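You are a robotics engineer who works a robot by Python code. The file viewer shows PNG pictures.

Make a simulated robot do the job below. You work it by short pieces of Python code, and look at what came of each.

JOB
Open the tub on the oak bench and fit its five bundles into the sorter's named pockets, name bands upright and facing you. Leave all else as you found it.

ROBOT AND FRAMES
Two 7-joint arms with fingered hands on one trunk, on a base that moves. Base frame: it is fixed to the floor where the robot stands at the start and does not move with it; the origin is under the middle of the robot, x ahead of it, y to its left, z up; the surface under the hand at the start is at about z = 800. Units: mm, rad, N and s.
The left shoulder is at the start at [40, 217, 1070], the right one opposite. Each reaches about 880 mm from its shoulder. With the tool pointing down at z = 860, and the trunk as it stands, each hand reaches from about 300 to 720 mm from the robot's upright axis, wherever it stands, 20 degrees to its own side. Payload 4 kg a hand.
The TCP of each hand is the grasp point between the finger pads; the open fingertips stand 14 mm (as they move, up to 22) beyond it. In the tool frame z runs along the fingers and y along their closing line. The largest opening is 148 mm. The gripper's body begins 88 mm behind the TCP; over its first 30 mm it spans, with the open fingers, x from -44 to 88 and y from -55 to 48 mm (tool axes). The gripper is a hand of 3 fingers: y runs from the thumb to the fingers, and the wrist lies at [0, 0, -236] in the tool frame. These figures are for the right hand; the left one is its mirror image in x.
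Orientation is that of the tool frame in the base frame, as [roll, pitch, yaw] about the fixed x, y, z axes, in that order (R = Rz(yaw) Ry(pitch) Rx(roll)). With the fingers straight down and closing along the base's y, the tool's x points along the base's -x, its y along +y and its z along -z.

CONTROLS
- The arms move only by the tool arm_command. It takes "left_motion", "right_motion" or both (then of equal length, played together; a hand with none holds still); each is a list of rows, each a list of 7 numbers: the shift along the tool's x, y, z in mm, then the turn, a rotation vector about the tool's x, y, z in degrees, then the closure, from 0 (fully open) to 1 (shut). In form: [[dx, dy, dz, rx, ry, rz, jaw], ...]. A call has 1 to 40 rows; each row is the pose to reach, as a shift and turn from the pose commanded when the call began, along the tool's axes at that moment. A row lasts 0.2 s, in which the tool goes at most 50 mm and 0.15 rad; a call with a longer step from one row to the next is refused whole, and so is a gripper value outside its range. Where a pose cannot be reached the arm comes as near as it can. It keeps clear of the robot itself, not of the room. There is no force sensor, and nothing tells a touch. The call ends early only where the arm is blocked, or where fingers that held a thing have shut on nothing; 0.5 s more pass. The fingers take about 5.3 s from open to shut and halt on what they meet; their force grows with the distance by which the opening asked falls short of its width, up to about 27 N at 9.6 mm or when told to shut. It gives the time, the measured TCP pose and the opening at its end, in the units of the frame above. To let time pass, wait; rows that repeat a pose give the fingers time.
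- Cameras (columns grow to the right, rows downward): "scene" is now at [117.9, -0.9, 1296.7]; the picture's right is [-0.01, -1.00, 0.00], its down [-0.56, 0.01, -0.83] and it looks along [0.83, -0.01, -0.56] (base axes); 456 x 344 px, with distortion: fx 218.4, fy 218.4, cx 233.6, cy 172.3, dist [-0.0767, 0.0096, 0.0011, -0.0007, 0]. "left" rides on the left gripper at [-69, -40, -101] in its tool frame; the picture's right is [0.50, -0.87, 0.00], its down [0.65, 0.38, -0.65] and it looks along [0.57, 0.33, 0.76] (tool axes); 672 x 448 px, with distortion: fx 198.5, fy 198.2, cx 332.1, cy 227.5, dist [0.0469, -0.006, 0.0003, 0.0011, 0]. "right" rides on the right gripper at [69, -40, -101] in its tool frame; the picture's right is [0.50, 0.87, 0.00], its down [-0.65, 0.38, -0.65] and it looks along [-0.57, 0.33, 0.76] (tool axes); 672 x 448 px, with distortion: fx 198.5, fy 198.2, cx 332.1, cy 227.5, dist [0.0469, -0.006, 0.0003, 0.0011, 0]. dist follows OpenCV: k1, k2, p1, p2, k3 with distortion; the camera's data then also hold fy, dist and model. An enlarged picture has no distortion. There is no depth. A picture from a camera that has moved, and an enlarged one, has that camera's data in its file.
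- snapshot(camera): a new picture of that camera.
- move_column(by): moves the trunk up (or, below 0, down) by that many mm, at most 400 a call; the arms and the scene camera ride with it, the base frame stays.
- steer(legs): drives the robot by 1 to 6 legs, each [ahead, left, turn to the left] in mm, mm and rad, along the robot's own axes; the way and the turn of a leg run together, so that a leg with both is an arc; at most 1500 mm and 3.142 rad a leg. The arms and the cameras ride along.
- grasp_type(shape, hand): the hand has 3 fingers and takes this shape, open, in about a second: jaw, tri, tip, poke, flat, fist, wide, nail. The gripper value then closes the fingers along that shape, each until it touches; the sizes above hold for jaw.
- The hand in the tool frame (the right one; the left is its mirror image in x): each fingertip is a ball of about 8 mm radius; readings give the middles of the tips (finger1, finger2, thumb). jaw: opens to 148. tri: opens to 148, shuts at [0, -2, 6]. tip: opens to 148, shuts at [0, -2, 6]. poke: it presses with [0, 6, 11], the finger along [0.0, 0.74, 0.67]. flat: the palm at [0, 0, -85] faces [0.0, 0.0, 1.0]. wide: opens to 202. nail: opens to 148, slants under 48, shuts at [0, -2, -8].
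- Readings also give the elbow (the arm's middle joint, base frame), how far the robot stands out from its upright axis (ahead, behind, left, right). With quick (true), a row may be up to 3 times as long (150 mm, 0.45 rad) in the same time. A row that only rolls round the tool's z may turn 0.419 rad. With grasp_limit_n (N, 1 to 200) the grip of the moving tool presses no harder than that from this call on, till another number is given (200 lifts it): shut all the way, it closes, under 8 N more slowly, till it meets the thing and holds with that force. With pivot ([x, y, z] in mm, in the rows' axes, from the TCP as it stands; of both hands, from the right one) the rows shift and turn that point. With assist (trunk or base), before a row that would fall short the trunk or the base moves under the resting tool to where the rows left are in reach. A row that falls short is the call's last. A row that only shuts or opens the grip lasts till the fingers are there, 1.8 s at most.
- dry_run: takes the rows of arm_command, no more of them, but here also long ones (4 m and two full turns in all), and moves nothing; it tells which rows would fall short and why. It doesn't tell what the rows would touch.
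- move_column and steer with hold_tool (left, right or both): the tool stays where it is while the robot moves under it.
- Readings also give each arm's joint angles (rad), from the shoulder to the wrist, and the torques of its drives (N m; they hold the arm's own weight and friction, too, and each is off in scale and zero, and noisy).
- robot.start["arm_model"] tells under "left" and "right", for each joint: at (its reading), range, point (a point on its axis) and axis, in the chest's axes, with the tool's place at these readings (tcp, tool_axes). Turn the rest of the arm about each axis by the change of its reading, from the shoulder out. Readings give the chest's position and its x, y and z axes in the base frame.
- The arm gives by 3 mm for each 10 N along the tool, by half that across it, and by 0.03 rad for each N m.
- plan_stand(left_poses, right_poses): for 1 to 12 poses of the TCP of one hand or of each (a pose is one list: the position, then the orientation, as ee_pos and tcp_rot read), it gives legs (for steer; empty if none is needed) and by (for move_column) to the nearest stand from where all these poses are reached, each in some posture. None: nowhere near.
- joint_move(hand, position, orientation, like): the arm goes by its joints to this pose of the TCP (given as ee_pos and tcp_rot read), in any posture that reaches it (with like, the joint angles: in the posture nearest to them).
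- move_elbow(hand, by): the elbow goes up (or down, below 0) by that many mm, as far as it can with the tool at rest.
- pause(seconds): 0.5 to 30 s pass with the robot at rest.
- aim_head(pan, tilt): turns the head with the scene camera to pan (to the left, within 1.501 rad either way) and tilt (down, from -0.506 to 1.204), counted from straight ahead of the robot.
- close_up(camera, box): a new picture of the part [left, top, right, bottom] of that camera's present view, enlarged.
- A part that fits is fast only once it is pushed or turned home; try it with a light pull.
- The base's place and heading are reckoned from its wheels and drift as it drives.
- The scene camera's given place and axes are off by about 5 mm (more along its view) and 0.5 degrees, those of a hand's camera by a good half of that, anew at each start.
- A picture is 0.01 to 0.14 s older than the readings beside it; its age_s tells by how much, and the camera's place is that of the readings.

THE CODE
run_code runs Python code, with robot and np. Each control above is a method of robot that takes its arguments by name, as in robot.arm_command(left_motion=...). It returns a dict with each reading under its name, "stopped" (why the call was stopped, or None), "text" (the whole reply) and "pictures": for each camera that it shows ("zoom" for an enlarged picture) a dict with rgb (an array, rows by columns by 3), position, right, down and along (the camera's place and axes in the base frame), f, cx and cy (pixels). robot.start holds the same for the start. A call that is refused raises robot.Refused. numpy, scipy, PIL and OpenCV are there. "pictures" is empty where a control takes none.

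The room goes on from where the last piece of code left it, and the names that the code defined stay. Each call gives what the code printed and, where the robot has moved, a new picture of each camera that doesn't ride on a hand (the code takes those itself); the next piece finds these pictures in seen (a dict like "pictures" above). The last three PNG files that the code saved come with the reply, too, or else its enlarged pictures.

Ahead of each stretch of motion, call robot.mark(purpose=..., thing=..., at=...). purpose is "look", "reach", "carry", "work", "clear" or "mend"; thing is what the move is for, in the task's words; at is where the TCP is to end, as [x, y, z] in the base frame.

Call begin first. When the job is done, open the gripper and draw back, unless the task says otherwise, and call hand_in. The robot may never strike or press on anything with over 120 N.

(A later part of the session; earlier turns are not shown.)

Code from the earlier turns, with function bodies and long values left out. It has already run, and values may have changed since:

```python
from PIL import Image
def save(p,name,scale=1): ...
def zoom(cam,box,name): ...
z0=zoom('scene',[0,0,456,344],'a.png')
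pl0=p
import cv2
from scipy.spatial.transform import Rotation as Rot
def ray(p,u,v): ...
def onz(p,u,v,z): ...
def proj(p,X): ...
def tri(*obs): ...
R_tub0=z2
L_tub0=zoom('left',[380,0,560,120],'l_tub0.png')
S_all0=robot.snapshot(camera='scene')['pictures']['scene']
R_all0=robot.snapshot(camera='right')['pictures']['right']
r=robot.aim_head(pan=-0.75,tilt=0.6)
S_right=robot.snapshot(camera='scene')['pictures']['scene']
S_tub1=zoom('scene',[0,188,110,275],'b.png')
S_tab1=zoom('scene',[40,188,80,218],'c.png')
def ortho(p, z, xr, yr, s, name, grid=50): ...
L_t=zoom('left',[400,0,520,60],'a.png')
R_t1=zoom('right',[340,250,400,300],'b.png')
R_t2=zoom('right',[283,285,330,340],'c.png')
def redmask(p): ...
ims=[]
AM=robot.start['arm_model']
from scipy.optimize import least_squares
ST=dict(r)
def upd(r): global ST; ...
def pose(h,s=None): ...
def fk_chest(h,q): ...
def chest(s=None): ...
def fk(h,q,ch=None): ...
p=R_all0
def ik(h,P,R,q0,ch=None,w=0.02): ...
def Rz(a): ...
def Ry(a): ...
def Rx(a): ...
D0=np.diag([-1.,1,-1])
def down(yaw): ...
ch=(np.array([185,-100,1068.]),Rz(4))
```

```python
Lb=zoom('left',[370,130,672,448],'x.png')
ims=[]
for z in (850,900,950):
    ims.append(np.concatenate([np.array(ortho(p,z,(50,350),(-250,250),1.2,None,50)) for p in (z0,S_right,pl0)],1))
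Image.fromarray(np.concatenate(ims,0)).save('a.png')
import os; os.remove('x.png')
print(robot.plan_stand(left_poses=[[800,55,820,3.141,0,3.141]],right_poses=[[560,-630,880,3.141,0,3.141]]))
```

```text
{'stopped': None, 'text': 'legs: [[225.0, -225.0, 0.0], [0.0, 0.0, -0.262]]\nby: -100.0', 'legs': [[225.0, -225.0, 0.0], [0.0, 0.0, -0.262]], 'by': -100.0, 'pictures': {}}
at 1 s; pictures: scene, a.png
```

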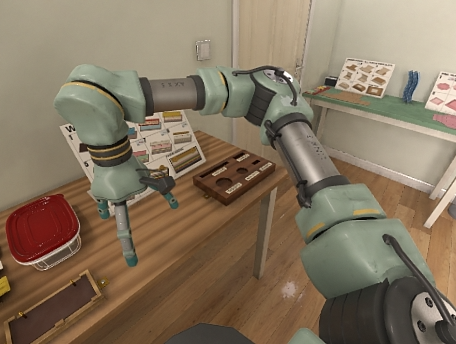

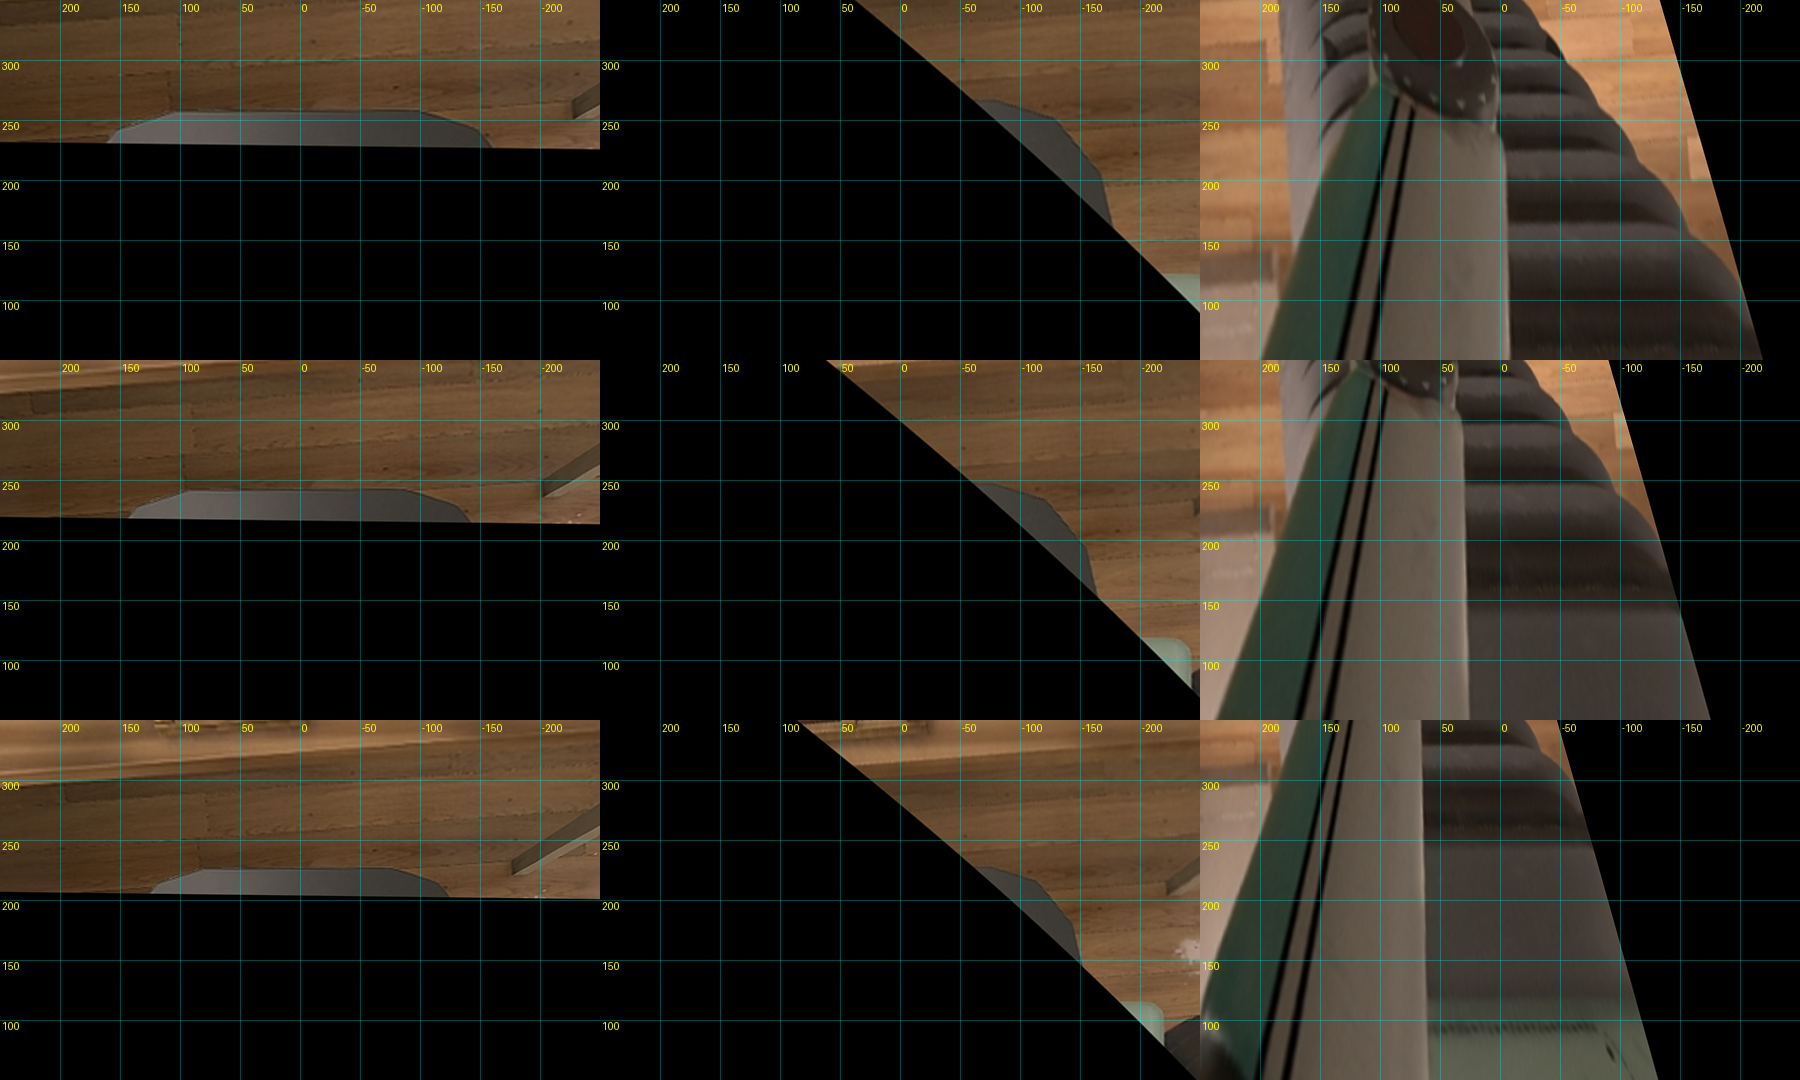

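```python
robot.mark(purpose='reach',thing='the tub',at=[600,-140,977])
r=upd(robot.steer(legs=[[158,-50,0.072]]))
print(r['stopped'])
r=upd(robot.aim_head(pan=0.0,tilt=0.75))
print(r['text'])
S1=robot.snapshot(camera='scene')['pictures']['scene']; save(S1,'a.png',2)
R1=robot.snapshot(camera='right')['pictures']['right']; save(R1,'b.png',1.5)
L1=robot.snapshot(camera='left')['pictures']['left']; save(L1,'c.png',1.5)
```

```text
None
time_s: 5.4
left_ee_pos: [721.1, 239.8, 1040.0]
left_tcp_rot: [3.141, -0.002, -3.068]
left_finger_gap: 147.6
left_shape: jaw
left_fingertips: [[-71.0, 41.2, 6.0], [71.1, 40.5, 5.4], [0.1, -81.7, 5.5]]
left_joint angles: [2.117, 0.513, -1.936, 1.162, -1.819, 2.082, -1.689]
left_joint torques: [19.88, -4.34, 4.85, -1.75, 0.22, -0.06, -0.03]
left_elbow: [462.7, 349.0, 1238.0]
right_ee_pos: [601.9, -138.1, 977.9]
right_tcp_rot: [-3.141, -0.001, -3.068]
right_finger_gap: 147.9
right_shape: jaw
right_fingertips: [[70.6, 40.8, 4.8], [-70.2, 41.0, 5.7], [-0.8, -82.2, 5.9]]
right_joint angles: [1.943, 0.578, -1.588, 1.916, -1.883, 2.007, 2.253]
right_joint torques: [17.22, -1.49, 6.21, -2.34, 0.15, 0.07, 0.01]
right_elbow: [529.2, -408.1, 1186.3]
trunk travel left (down, up): [-239.0, 266.0]
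robot x, y, heading: [160.1, -43.2, 0.071]
stands out: [673.0, 276.0, 450.0, 452.0]
chest position: [165.0, -43.1, 1069.0]
chest axes: [[0.9974, 0.0719, -0.0048], [-0.0719, 0.9974, -0.0002], [0.0048, 0.0005, 1.0]]
head pan, tilt: [0.002, 0.752]
at 5 s; pictures: scene, a.png, b.png, c.png
```

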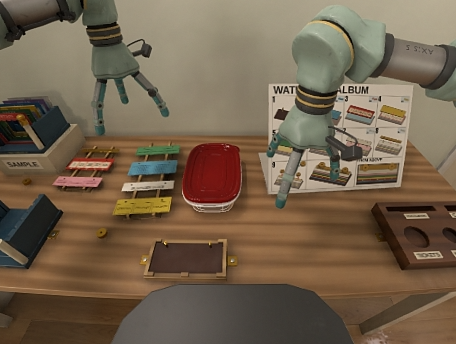

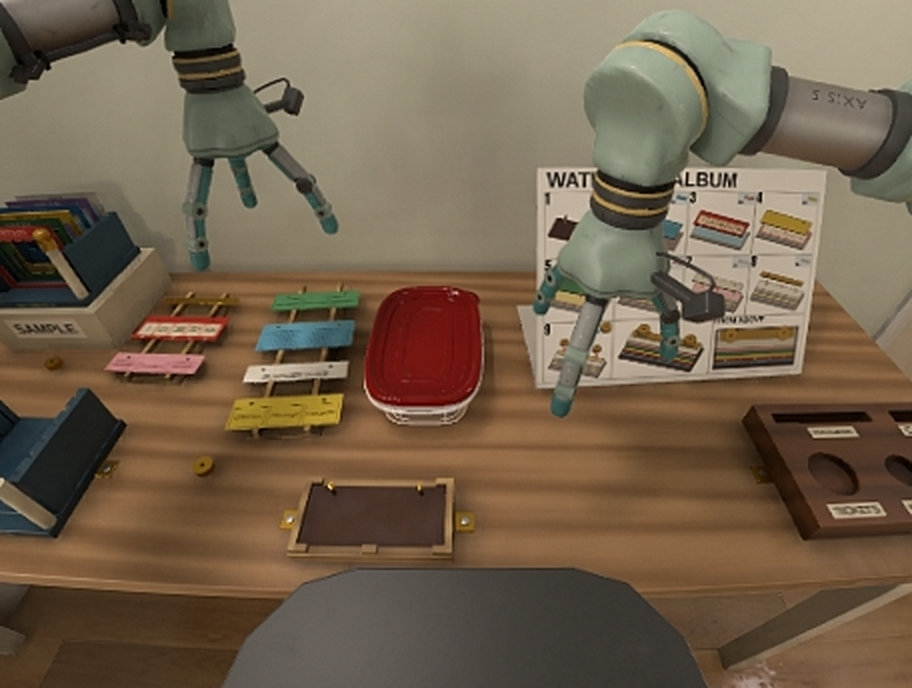

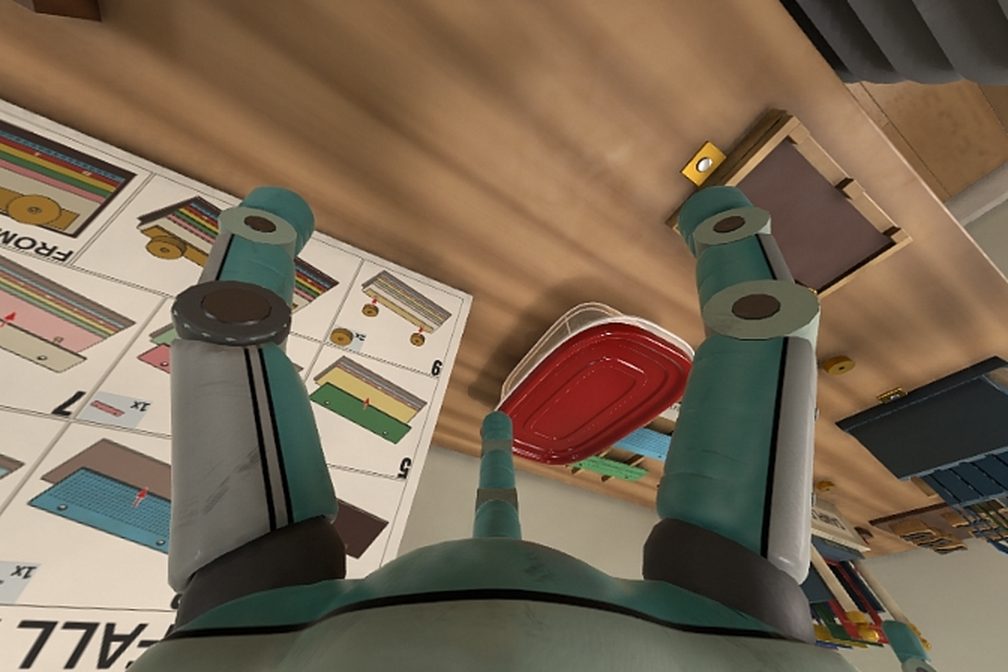

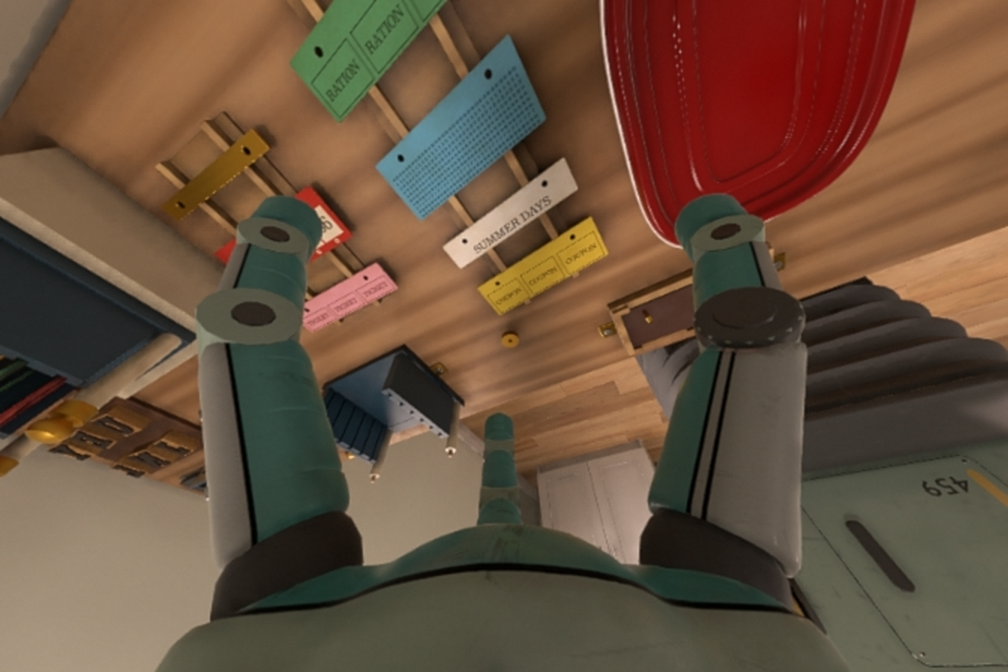

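```python
S2=zoom('scene',[165,138,265,216],'a.png'); save(S2,'a.png',2)
R2=zoom('right',[320,192,480,315],'b.png'); save(R2,'b.png',1.5)
L2=zoom('left',[390,0,630,175],'c.png'); save(L2,'c.png',1.5)
print(tri((S1,465/2,521/2),(R1,704/1.5,164/1.5)),tri((S1,288/2,519/2),(L1,606/1.5,331/1.5)))
print(onz(R1,704/1.5,164/1.5,804.5),onz(L1,606/1.5,331/1.5,804.5))
```

```text
(array([489.74, -17.31, 800.28]), [0.6, 0.6]) (array([474.31, 183.52, 802.94]), [1.2, 1.2])
[490.15 -20.34 804.5 ] [476.45 182.59 804.5 ]
at 5 s; pictures: a.png, b.png, c.png
```

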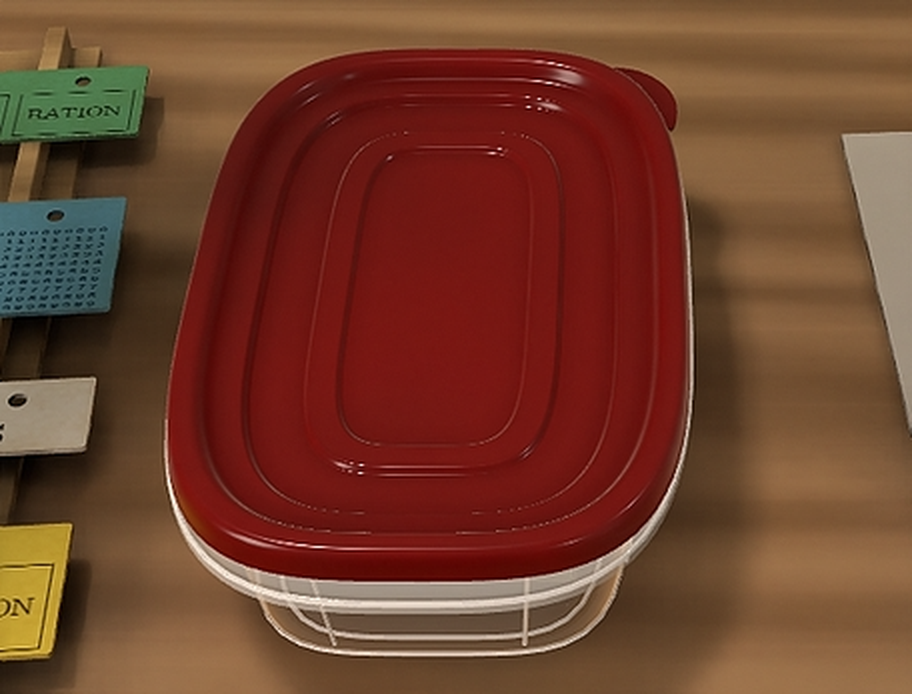

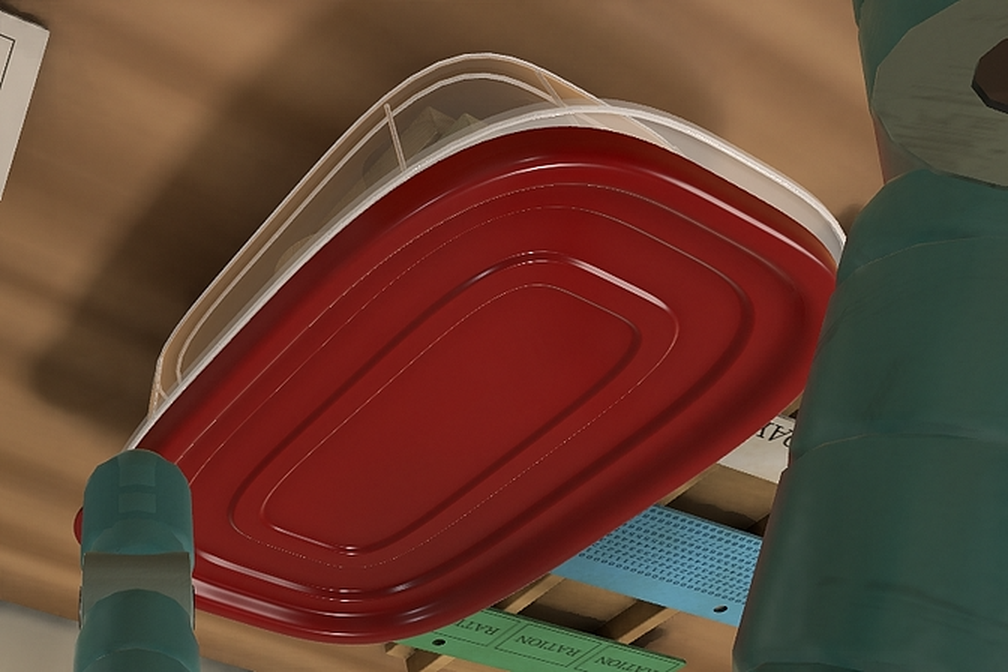

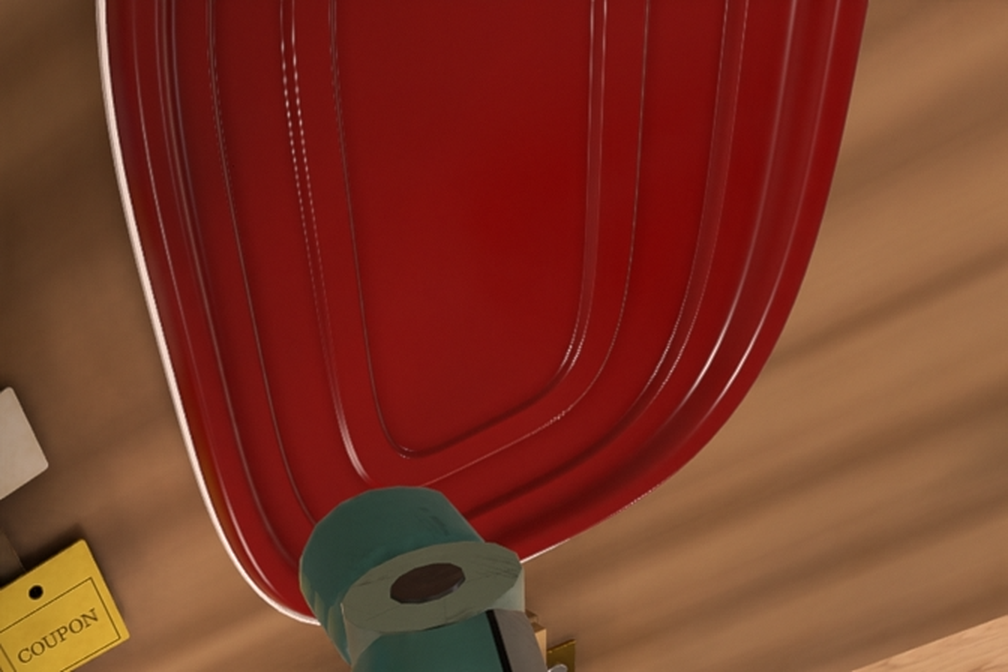

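```python
def pts(p,l,s=1): return [(p,u/s,v/s) for u,v in l]
skirt=pts(S2,[(176,400),(168,460),(180,515),(230,560),(300,578),(420,581),(530,577),(600,557),(660,505),(688,420),(690,320),(684,230),(200,270)],2)\
 +pts(R2,[(140,444),(200,372),(300,262),(400,183),(480,143),(560,126),(640,140),(720,180),(790,226),(828,260)],1.5)\
 +pts(L2,[(107,10),(112,100),(128,200),(152,300),(180,400),(210,495),(245,565),(290,607)],1.5)\
 +pts(L_t,[(76,5),(110,58),(170,108),(250,131),(340,112),(440,60),(520,8)])\
 +pts(R_t1,[(60,226),(130,224),(220,240),(320,270),(420,305),(480,338),(508,390)])
flange=pts(S2,[(164,460),(178,530),(230,582),(300,601),(420,605),(530,600),(600,580),(660,525),(693,420)],2)\
 +pts(R2,[(132,444),(200,362),(300,252),(400,171),(480,128),(560,109),(640,118),(720,152),(790,194),(835,232)],1.5)\
 +pts(L2,[(101,10),(106,100),(122,200),(146,300),(175,400),(205,495),(240,570),(290,614)],1.5)\
 +pts(L_t,[(64,5),(100,64),(170,130),(270,160),(360,140),(460,88),(580,10)])\
 +pts(R_t1,[(60,205),(130,201),(220,214),(320,243),(420,272),(480,303),(514,350)])
def sefit(obs,x0,fix={}):
    def f(x):
        x=x.copy()
        for k,v in fix.items(): x[k]=v
        cx,cy,th,a,b,n,z=x;out=[]
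        for p,u,v in obs:
            X=onz(p,u,v,z);d=Rz(-th)@(X-[cx,cy,z]);rr=(abs(d[0]/a)**n+abs(d[1]/b)**n)**(1/n)
            out.append((1-1/rr)*np.hypot(d[0],d[1])*(0.4 if p['rgb'].shape[1]==456 else 1))
        return out
    s=least_squares(f,x0);return s.x,np.std(s.fun)
print(sefit(skirt,[725,55,3,120,80,4,860]))
print(sefit(flange,[725,55,3,120,80,4,860]))
ring=pts(S2,[(358,220),(342,330),(338,410),(375,444),(470,445),(516,410),(528,300),(526,190),(490,150),(410,151)],2)+pts(R2,[(262,510),(350,400),(450,315),(540,284),(620,312),(638,335),(580,400),(450,500),(350,548),(290,535)],1.5)+pts(L2,[(333,20),(350,220),(375,400),(410,456),(500,415),(570,350),(590,200),(593,20)],1.5)
print(sefit(ring,[725,55,3,70,30,6,860]))
top=pts(S2,[(300,68),(380,50),(480,49),(570,54),(620,72),(245,115)],2)+pts(R2,[(250,625),(350,644),(450,622),(550,572),(650,510),(780,415)],1.5)+pts(L2,[(865,10),(835,160),(790,310),(720,425),(620,510)],1.5)
print(sefit(top,[725,55,3,120,80,4,860]))
for z in (866,868,870,872): print(z,sefit(top,[725,55,3,120,80,4,860],{6:z}))
```

```text
(array([717.22,  53.24,   4.43, 115.4 ,  80.61,   3.52, 865.36]), np.float64(1.0832401285038893))
(array([716.48,  52.88,   4.52, 120.75,  82.1 ,   3.31, 863.66]), np.float64(0.932319421923008))
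(array([720.75,  53.9 ,   4.22,  70.91,  29.59,   4.01, 863.04]), np.float64(1.5252351530878367))
(array([719.83,  55.05,   4.05, 117.54,  77.82,   3.35, 872.82]), np.float64(0.6186710234955083))
866 (array([721.59,  57.36,   4.76, 126.06,  85.45,   3.32, 860.  ]), np.float64(1.1401102954381335))
868 (array([721.08,  56.67,   4.55, 123.56,  83.21,   3.33, 860.  ]), np.float64(0.9187420996839833))
870 (array([720.57,  55.99,   4.34, 121.06,  80.98,   3.33, 860.  ]), np.float64(0.7338755795062075))
872 (array([720.05,  55.32,   4.14, 118.57,  78.74,   3.34, 860.  ]), np.float64(0.6272896616609711))
at 5 s; pictures: none, as the robot has not moved
```

```python
from scipy.spatial.transform import Slerp
from scipy.ndimage import gaussian_filter1d
JAW={'left':0.,'right':0.}
def path(P0,R0,j0,wps,step=35,astep=0.12,blend=25,n=None):
    Ps=[np.array(P0,float)]+[np.array(w[0],float) for w in wps]
    Rs=[R0]+[w[1] for w in wps];js=[j0]
    for w in wps: js.append(js[-1] if len(w)<3 or w[2] is None else w[2])
    c=[max(np.linalg.norm(Ps[i+1]-Ps[i])/step,Rot.from_matrix(Rs[i].T@Rs[i+1]).magnitude()/astep,1e-3) for i in range(len(wps))]
    s=np.r_[0,np.cumsum(c)];T=s[-1]
    N=400;t=np.linspace(0,T,N)
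    P=np.stack([np.interp(t,s,[p[k] for p in Ps]) for k in range(3)],1)
    Q=Slerp(s,Rot.from_matrix(np.array(Rs)))(np.clip(t,0,T)).as_quat()
    for i in range(1,N):
        if Q[i]@Q[i-1]<0:Q[i]*=-1
    A=np.c_[P,Q,np.interp(t,s,js)]
    if len(wps)>1 and blend>0:
        pad=np.r_[2*A[0]-A[:0:-1],A,2*A[-1]-A[-2::-1]]
        A=gaussian_filter1d(pad,min(blend/step/2/T*N,N/5),axis=0)[N-1:2*N-1]
    if n is None: n=int(np.ceil(T))+(2 if T>1.5 else 1)
    w=np.ones(n)
    if n>=5: w[[0,-1]]=0.4;w[[1,-2]]=0.8
    elif n>=3: w[[0,-1]]=0.6
    ts=np.cumsum(w)/w.sum()*T
    B=np.stack([np.interp(ts,t,A[:,k]) for k in range(8)],1)
    return [(b[:3],Rot.from_quat(b[3:7]).as_matrix(),float(np.clip(b[7],0,1))) for b in B]
def torows(P0,R0,pl):
    return [[*map(float,R0.T@(P-P0)),*map(float,np.degrees(Rot.from_matrix(R0.T@R).as_rotvec())),j] for P,R,j in pl]
def plan(h,wps,**k):
    P0,R0=pose(h);return path(P0,R0,JAW[h],wps,**k)
def show(h):
    print(h,'t',ST['time_s'],'stop',ST['stopped'],ST[h+'_ee_pos'],np.degrees(ST[h+'_tcp_rot']),'gap',ST[h+'_finger_gap'],ST[h+'_fingertips'],'\n  q',ST[h+'_joint angles'],'tau',ST[h+'_joint torques'],'chest',ST['chest position'])
def move(h,wps,kw={},dry=False,**k):
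    pl=plan(h,wps,**k);rows=torows(*pose(h),pl)
    if dry: print(len(rows),robot.dry_run(**{h+'_motion':rows})['text']);return pl
    r=upd(robot.arm_command(**{h+'_motion':rows},**kw));JAW[h]=rows[-1][6];show(h);return r
def grip(h,j,n=1,**kw):
    r=upd(robot.arm_command(**{h+'_motion':[[0,0,0,0,0,0,j]]*n},**kw));JAW[h]=j;show(h);return r
def snap(c,name=None,s=1.5):
    p=robot.snapshot(camera=c)['pictures'][c]
    if name: save(p,name,s)
    return p
robot.mark(purpose='reach',thing="the tub's lid",at=[695,52,864])
upd(robot.grasp_type(shape='wide',hand='right'));show('right')
W=[([690,42,935],down(34.4),0),([695,51.7,895],down(34.4),0)]
move('right',W,dry=True)
```

```text
right t 6.3 stop None [601.9, -138.1, 977.9] [-179.97   -0.06 -175.78] gap 200.9 [[94.1, 54.8, -11.3], [-94.1, 55.4, -11.3], [0.3, -107.7, -13.2]] 
  q [1.943, 0.578, -1.588, 1.916, -1.883, 2.007, 2.253] tau [17.24, -1.54, 6.38, -2.31, 0.14, -0.02, -0.05] chest [165.0, -43.1, 1069.0]
10 every row is in reach
right fingertips at the last pose, as now bent (base frame): [[586.0, 43.0, 906.0], [741.0, 149.0, 906.0], [756.0, -39.0, 908.0]]
at 6 s; pictures: scene
```

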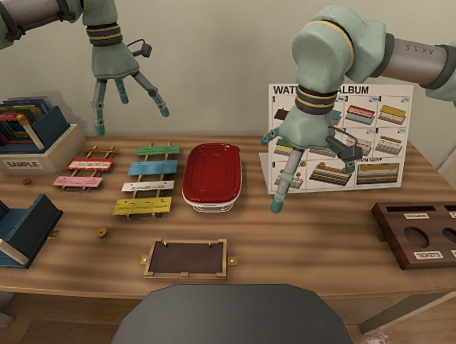

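```python
TL=tri((S1,537/2,168/2),(S_all0,256,108));print('TL',TL)
print('TR',tri((S1,826/2,169/2),(S_right,372/2,205/2)))
BL=onz(S1,535/2,389/2,800);BR=onz(S1,802/2,375/2,800);print(BL,BR,onz(R1,474/1.5,295/1.5,800))
# left edge from right camera and scene camera as two planes
def plane(p,a,b):
    o,d1=ray(p,*a);o,d2=ray(p,*b);n=np.cross(d1,d2);n/=np.linalg.norm(n);return n,n@o
n1,c1=plane(R1,(474/1.5,295/1.5),(398/1.5,555/1.5));n2,c2=plane(S1,(535/2,389/2),(537/2,168/2))
for z in (800,900,950,1000,1050,1080): print(np.linalg.solve([n1,n2,[0,0,1]],[c1,c2,z]))
o,d=ray(S1,537/2,168/2);print(o+d*(c1-n1@o)/(n1@d))
for P,R,j in plan('right',W): print(P+R@[0,-108,-12])
```

```text
TL (array([ 807.58,  -81.45, 1078.57]), [0.2, 0.2])
TR (array([1116.62, -665.78,  969.38]), [22.1, 22.1])
[ 694.87 -103.27  800.  ] [ 751.59 -526.85  800.  ] [ 695.41 -107.46  800.  ]
[ 706.9  -103.87  800.  ]
[759.9  -96.71 900.  ]
[786.4  -93.14 950.  ]
[ 812.9   -89.56 1000.  ]
[ 839.4   -85.98 1050.  ]
[ 855.3   -83.83 1080.  ]
[ 846.61  -85.01 1063.61]
[ 618.14 -235.2   987.5 ]
[ 634.68 -213.71  982.58]
[ 655.26 -186.3   976.43]
[ 675.7  -158.3   970.28]
[ 695.95 -129.72  964.13]
[ 715.96 -100.56  957.98]
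[735.61 -70.99 951.72]
[750.43 -47.64 939.1 ]
[754.58 -40.19 918.3 ]
[756.02 -37.41 907.  ]
at 6 s; pictures: none, as the robot has not moved
```

```python
move('right',W)
R3=snap('right','a.png');L3=snap('left','b.png')
S3=zoom('scene',[150,110,290,216],'c.png'); save(S3,'c.png',2)
```

```text
right t 9.4 stop None [695.7, 50.3, 896.3] [ 179.91   -0.17 -145.53] gap 201.0 [[95.3, 55.4, -11.5], [-95.4, 54.9, -10.8], [0.3, -109.3, -14.1]] 
  q [1.782, 0.007, -1.716, 1.19, -1.901, 1.836, 1.623] tau [21.83, 0.85, 6.3, -1.76, 0.15, 0.12, 0.04] chest [166.4, -41.8, 1068.6]
at 9 s; pictures: scene, a.png, b.png, c.png
```

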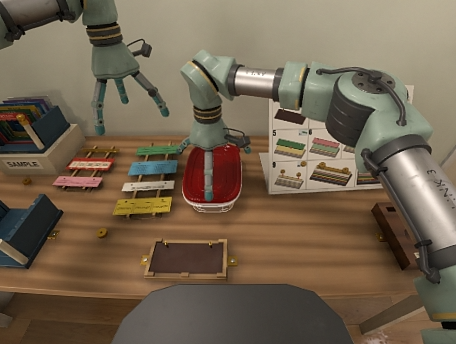

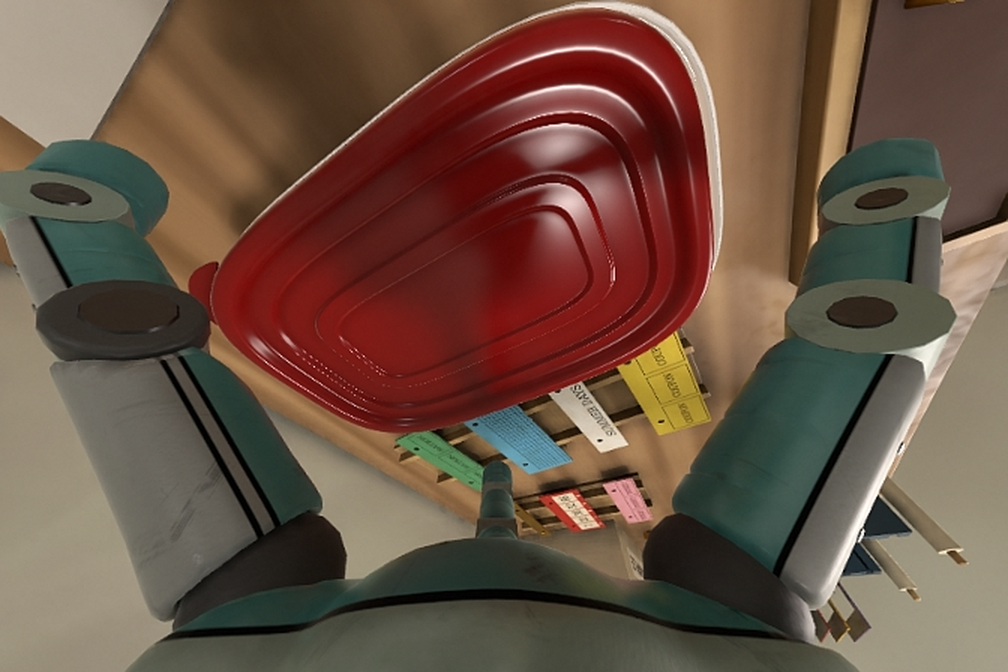

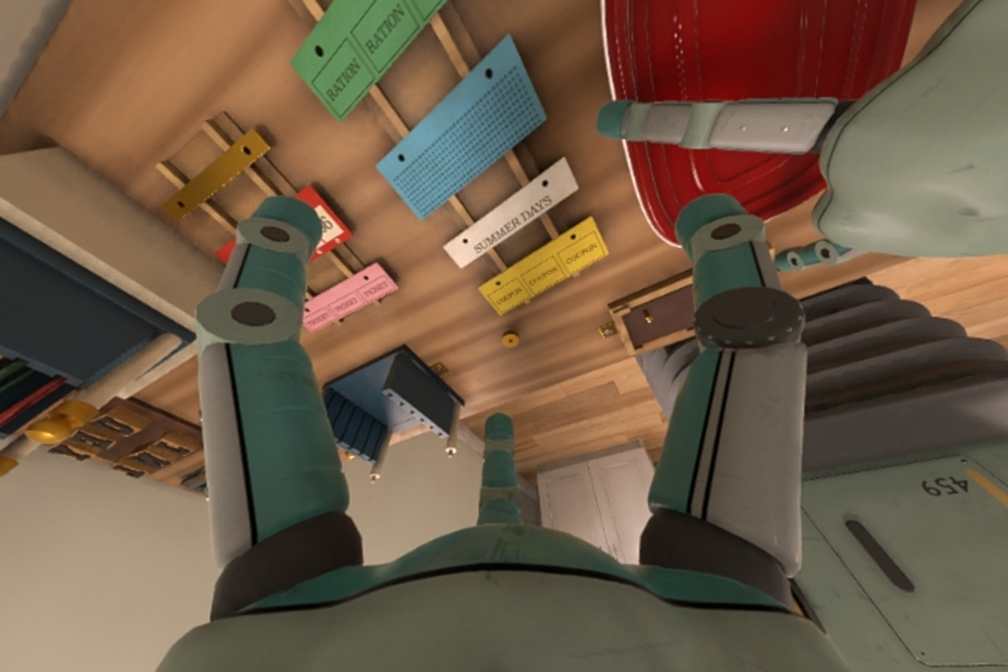

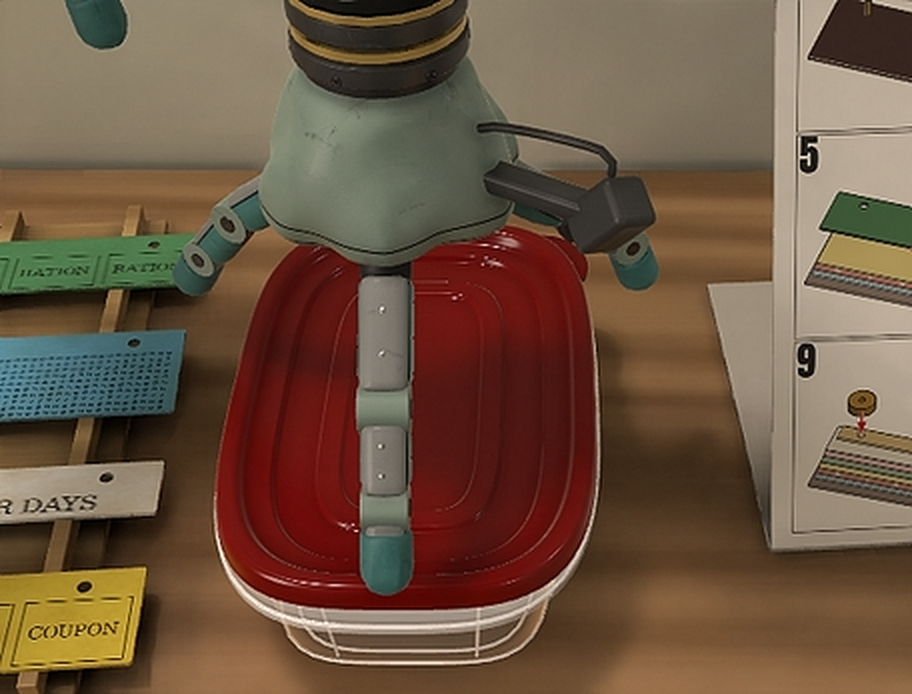

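```python
Ra=zoom('right',[400,60,520,210],'a.png')
Rb=zoom('right',[110,120,230,225],'b.png')
sk2=pts(R3,[(220,262),(260,216),(330,158),(420,90),(500,38),(590,8),(650,25),(690,80),(708,160),(713,230)],1.5)
fl2=pts(R3,[(260,213),(330,155),(420,86),(500,34),(590,4),(655,20),(698,78),(716,160),(719,225)],1.5)
tp2=pts(R3,[(240,357),(300,408),(380,432),(450,425),(550,390),(650,350),(695,312)],1.5)
print(sefit(skirt+sk2,[725,55,3,120,80,4,860]))
print(sefit(flange+fl2,[725,55,3,120,80,4,860]))
print(sefit(top+tp2,[725,55,3,120,80,4,860]))
im=[np.array(ortho(p,864,(580,860),(-50,160),2,None,20)) for p in (R3,R2,L2,S2)]
Image.fromarray(np.concatenate(im,1)).save('c.png')
```

```text
(array([721.13,  52.87,   3.87, 120.04,  81.  ,   3.54, 866.3 ]), np.float64(1.1024730847686777))
(array([717.6 ,  52.94,   4.16, 121.64,  82.09,   3.29, 863.32]), np.float64(0.9166655119874568))
(array([721.8 ,  54.13,   3.42, 120.21,  76.58,   3.16, 873.98]), np.float64(2.802589229070248))
at 9 s; pictures: a.png, b.png, c.png
```

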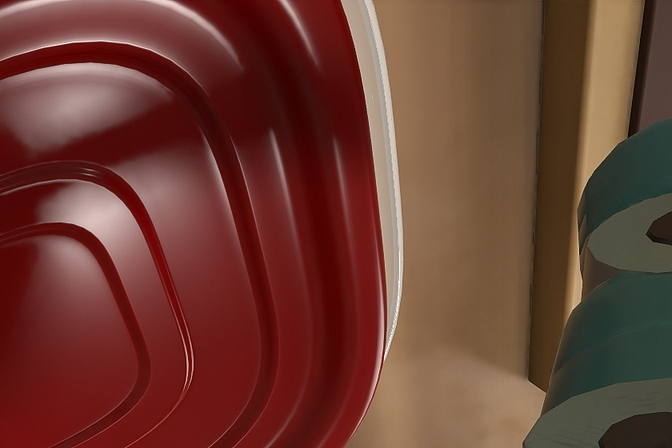

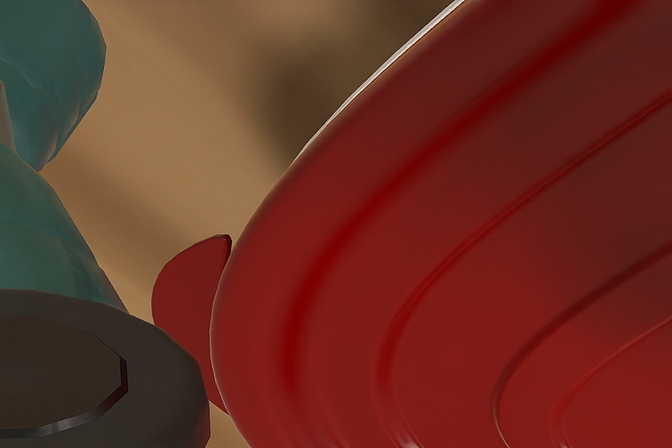

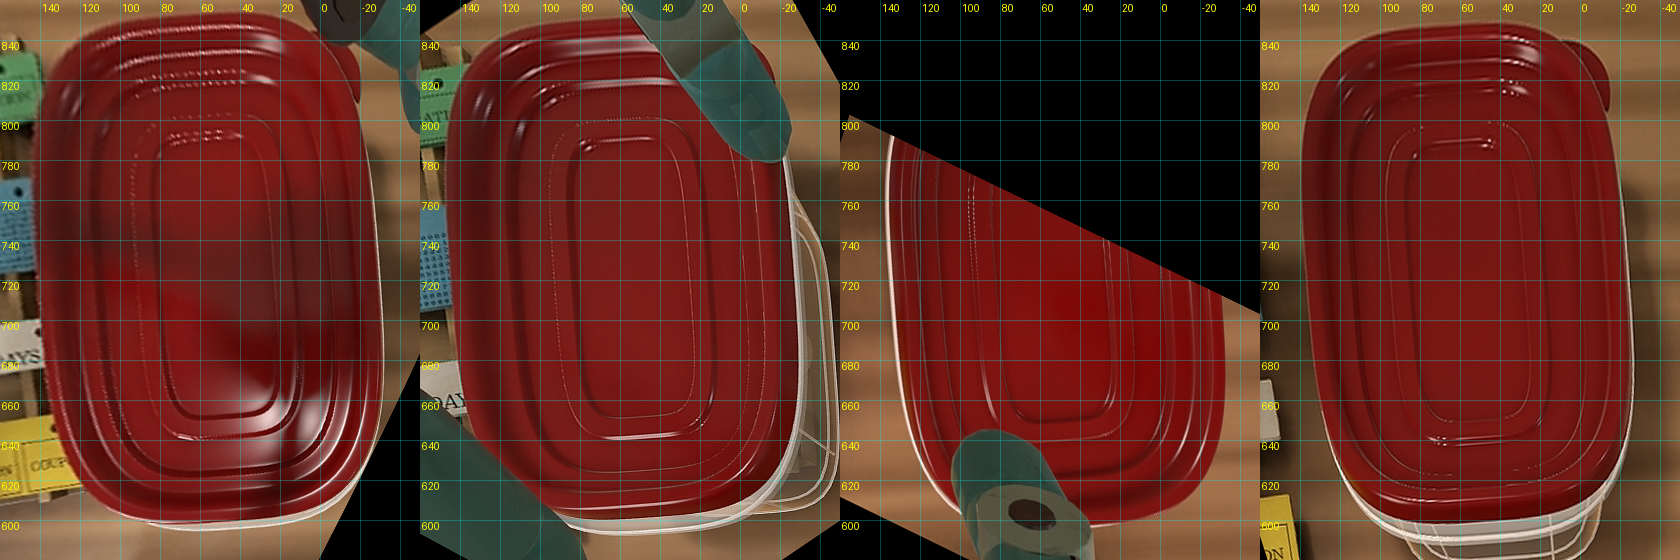

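```python
def tips(h):
    P,R=pose(h);return P+np.array(ST[h+'_fingertips'])@R.T
move('right',[([695,51.5,866],down(34.2),0.03)],step=15)
print(tips('right'))
grip('right',0.2,grasp_limit_n=15)
print(tips('right'))
R4=snap('right','a.png')
La=zoom('left',[385,60,475,130],'b.png')
S4=zoom('scene',[165,138,265,216],'c.png'); save(S4,'c.png',2)
```

```text
right t 10.8 stop None [695.9, 52.4, 866.0] [-179.97    0.11 -145.59] gap 199.3 [[93.0, 54.0, -10.9], [-92.1, 53.9, -10.6], [-0.3, -105.1, -12.4]] 
  q [1.73, 0.007, -1.726, 1.213, -1.93, 1.785, 1.672] tau [21.09, 0.53, 6.3, -1.67, 0.0, -0.05, 0.04] chest [166.5, -41.8, 1068.6]
[[588.64  44.39 876.68]
 [741.4  148.91 876.75]
 [755.52 -34.15 878.46]]
right t 12.0 stop None [693.5, 53.0, 867.3] [-179.85    0.   -145.76] gap 177.2 [[82.7, 48.1, -3.1], [-83.4, 48.8, -3.7], [0.5, -97.2, -4.3]] 
  q [1.731, 0.007, -1.726, 1.211, -1.929, 1.791, 1.672] tau [19.66, -0.35, 5.16, -2.55, -0.17, -0.47, -0.11] chest [166.1, -43.8, 1068.3]
[[598.06  46.24 870.28]
 [734.98 140.28 870.87]
 [747.77 -27.63 871.85]]
at 12 s; pictures: scene, a.png, b.png, c.png
```

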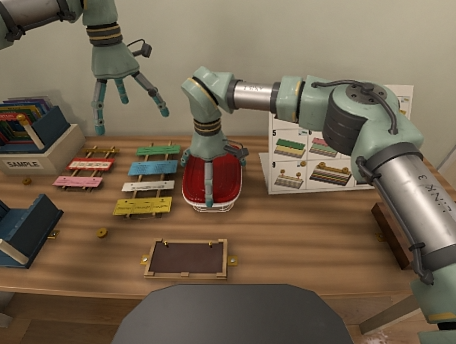

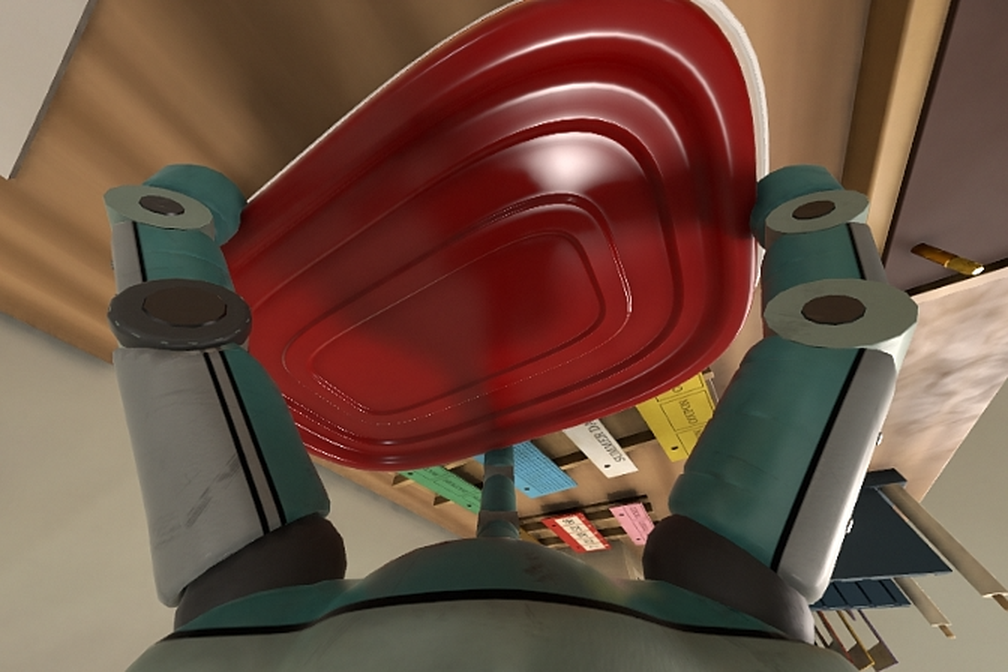

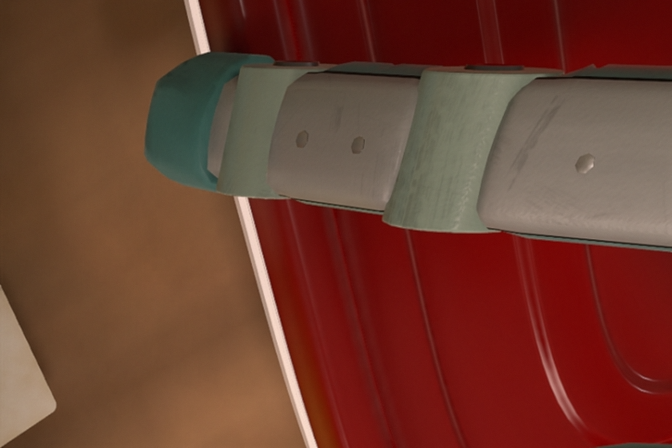

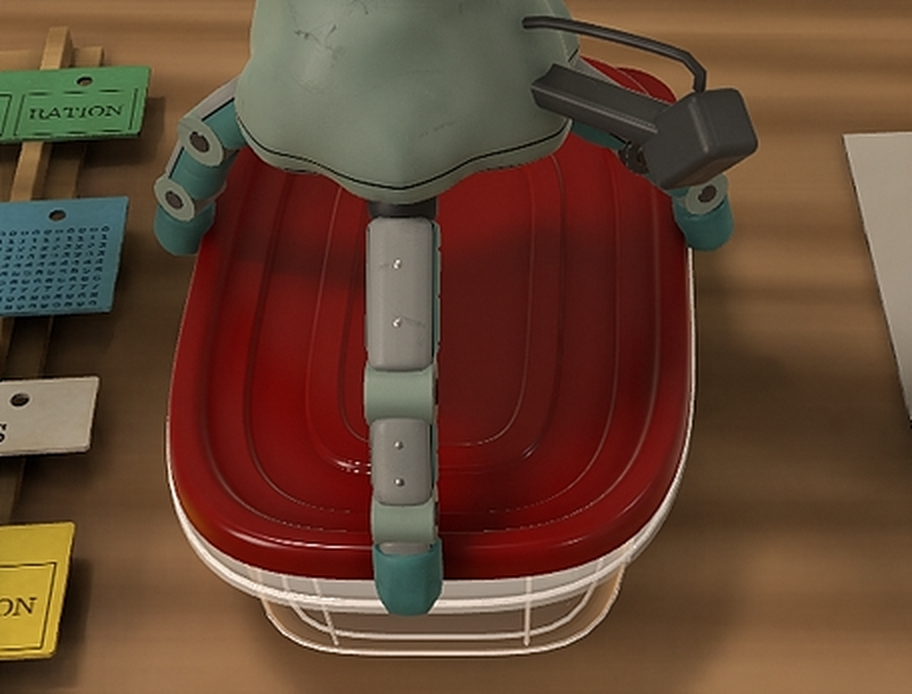

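```python
robot.mark(purpose='work',thing="the tub's lid",at=[694,53,882])
P,R=pose('right')
move('right',[(P+[0,0,14],R,0.2)],step=5)
R5=snap('right','a.png')
La=zoom('left',[385,60,475,130],'b.png')
S5=zoom('scene',[165,138,265,216],'c.png'); save(S5,'c.png',2)
```

```text
right t 13.6 stop None [694.0, 53.1, 881.4] [-179.34    0.69 -145.82] gap 148.7 [[74.0, 39.8, 2.7], [-75.6, 42.5, 1.9], [-0.1, -84.2, 3.2]] 
  q [1.761, 0.007, -1.721, 1.222, -1.925, 1.803, 1.672] tau [19.41, 2.35, 4.8, -2.33, 0.1, 0.26, 0.08] chest [164.3, -42.5, 1067.8]
at 14 s; pictures: scene, a.png, b.png, c.png
```

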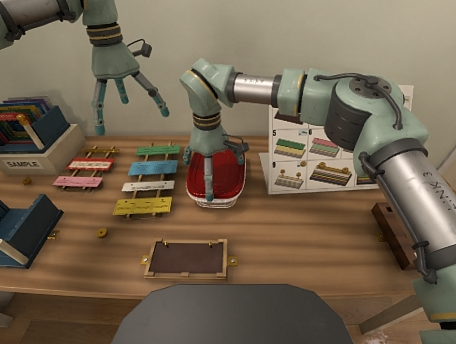

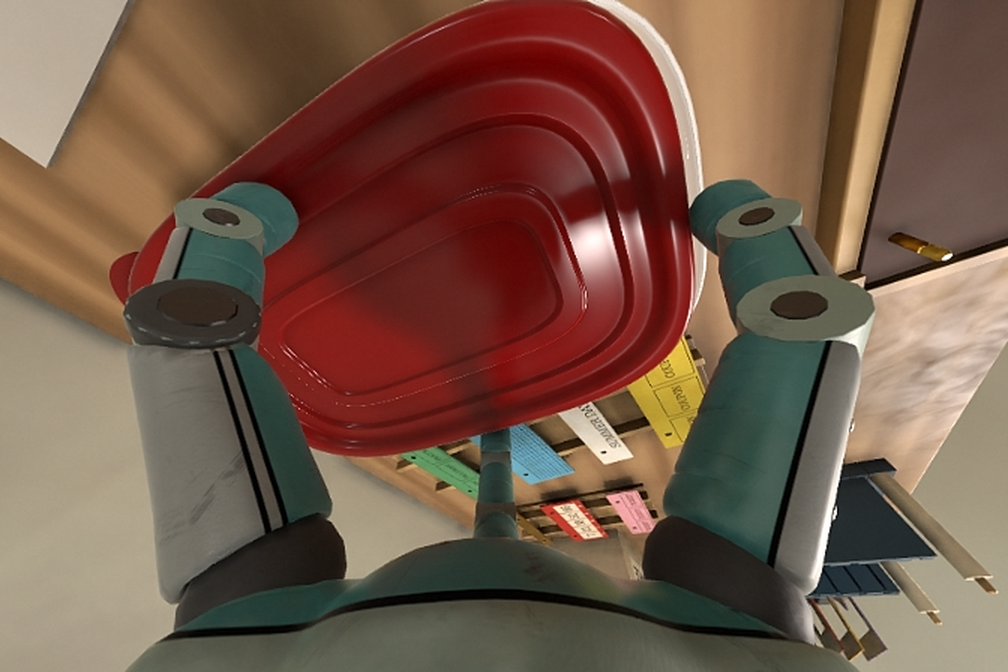

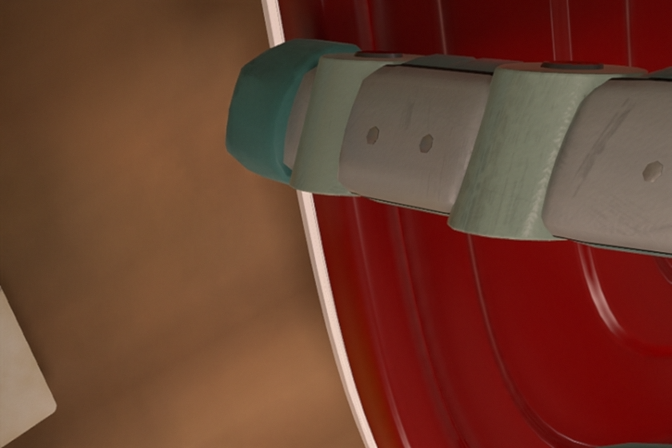

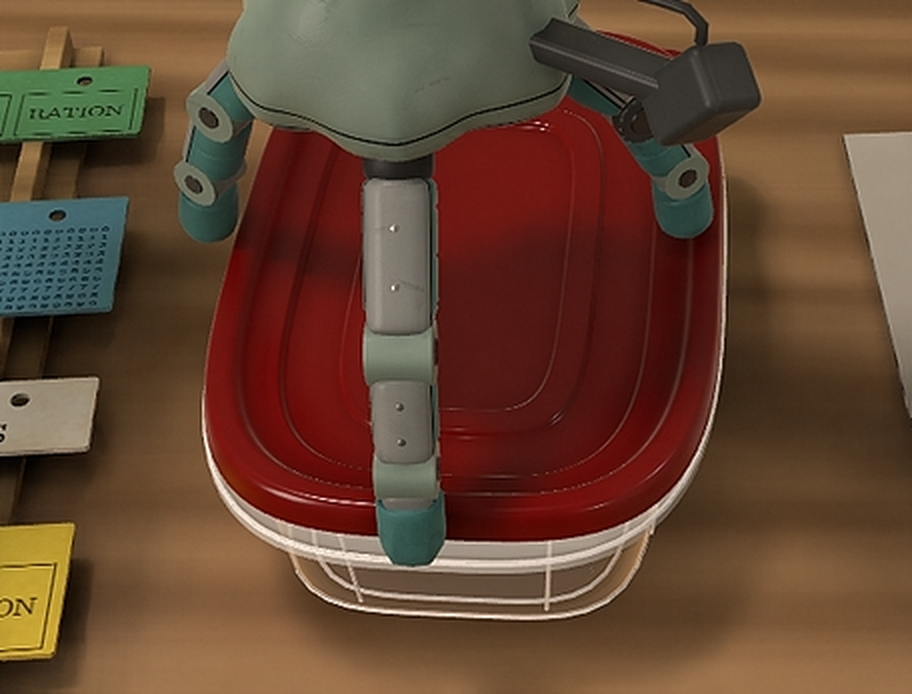

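```python
L5=snap('left')
sk=pts(S5,[(206,400),(222,470),(280,520),(350,538),(480,541),(560,539),(640,520),(695,455),(722,360),(724,240),(225,290)],2)+pts(R5,[(200,190),(270,130),(350,68),(430,20),(600,8),(650,55),(680,130),(693,280)],1.5)+pts(La,[(277,10),(314,200),(335,310),(372,435)])
print(sefit(sk,[735,36,0,118,80,3.5,865],{3:118.5,4:80.5,5:3.53,6:865.5}))
print(sefit(skirt+sk2,[735,36,0,118,80,3.5,865],{3:118.5,4:80.5,5:3.53,6:865.5}))
print(tips('right'))
Rb=zoom('right',[60,100,230,215],'a.png')
Rc=zoom('right',[400,90,560,200],'b.png')
im=[np.array(ortho(p,864,(580,880),(-70,140),2,None,20)) for p in (R5,L5,S5)]
Image.fromarray(np.concatenate(im,1)).save('c.png')
```

```text
(array([733.08,  44.36,   1.38, 118.  ,  80.  ,   3.5 , 865.  ]), np.float64(0.8004319225159457))
(array([719.85,  52.82,   3.79, 118.  ,  80.  ,   3.5 , 865.  ]), np.float64(1.1819334217208273))
[[610.48  44.45 877.35]
 [732.7  130.72 879.91]
 [741.43 -16.51 879.18]]
at 14 s; pictures: a.png, b.png, c.png
```

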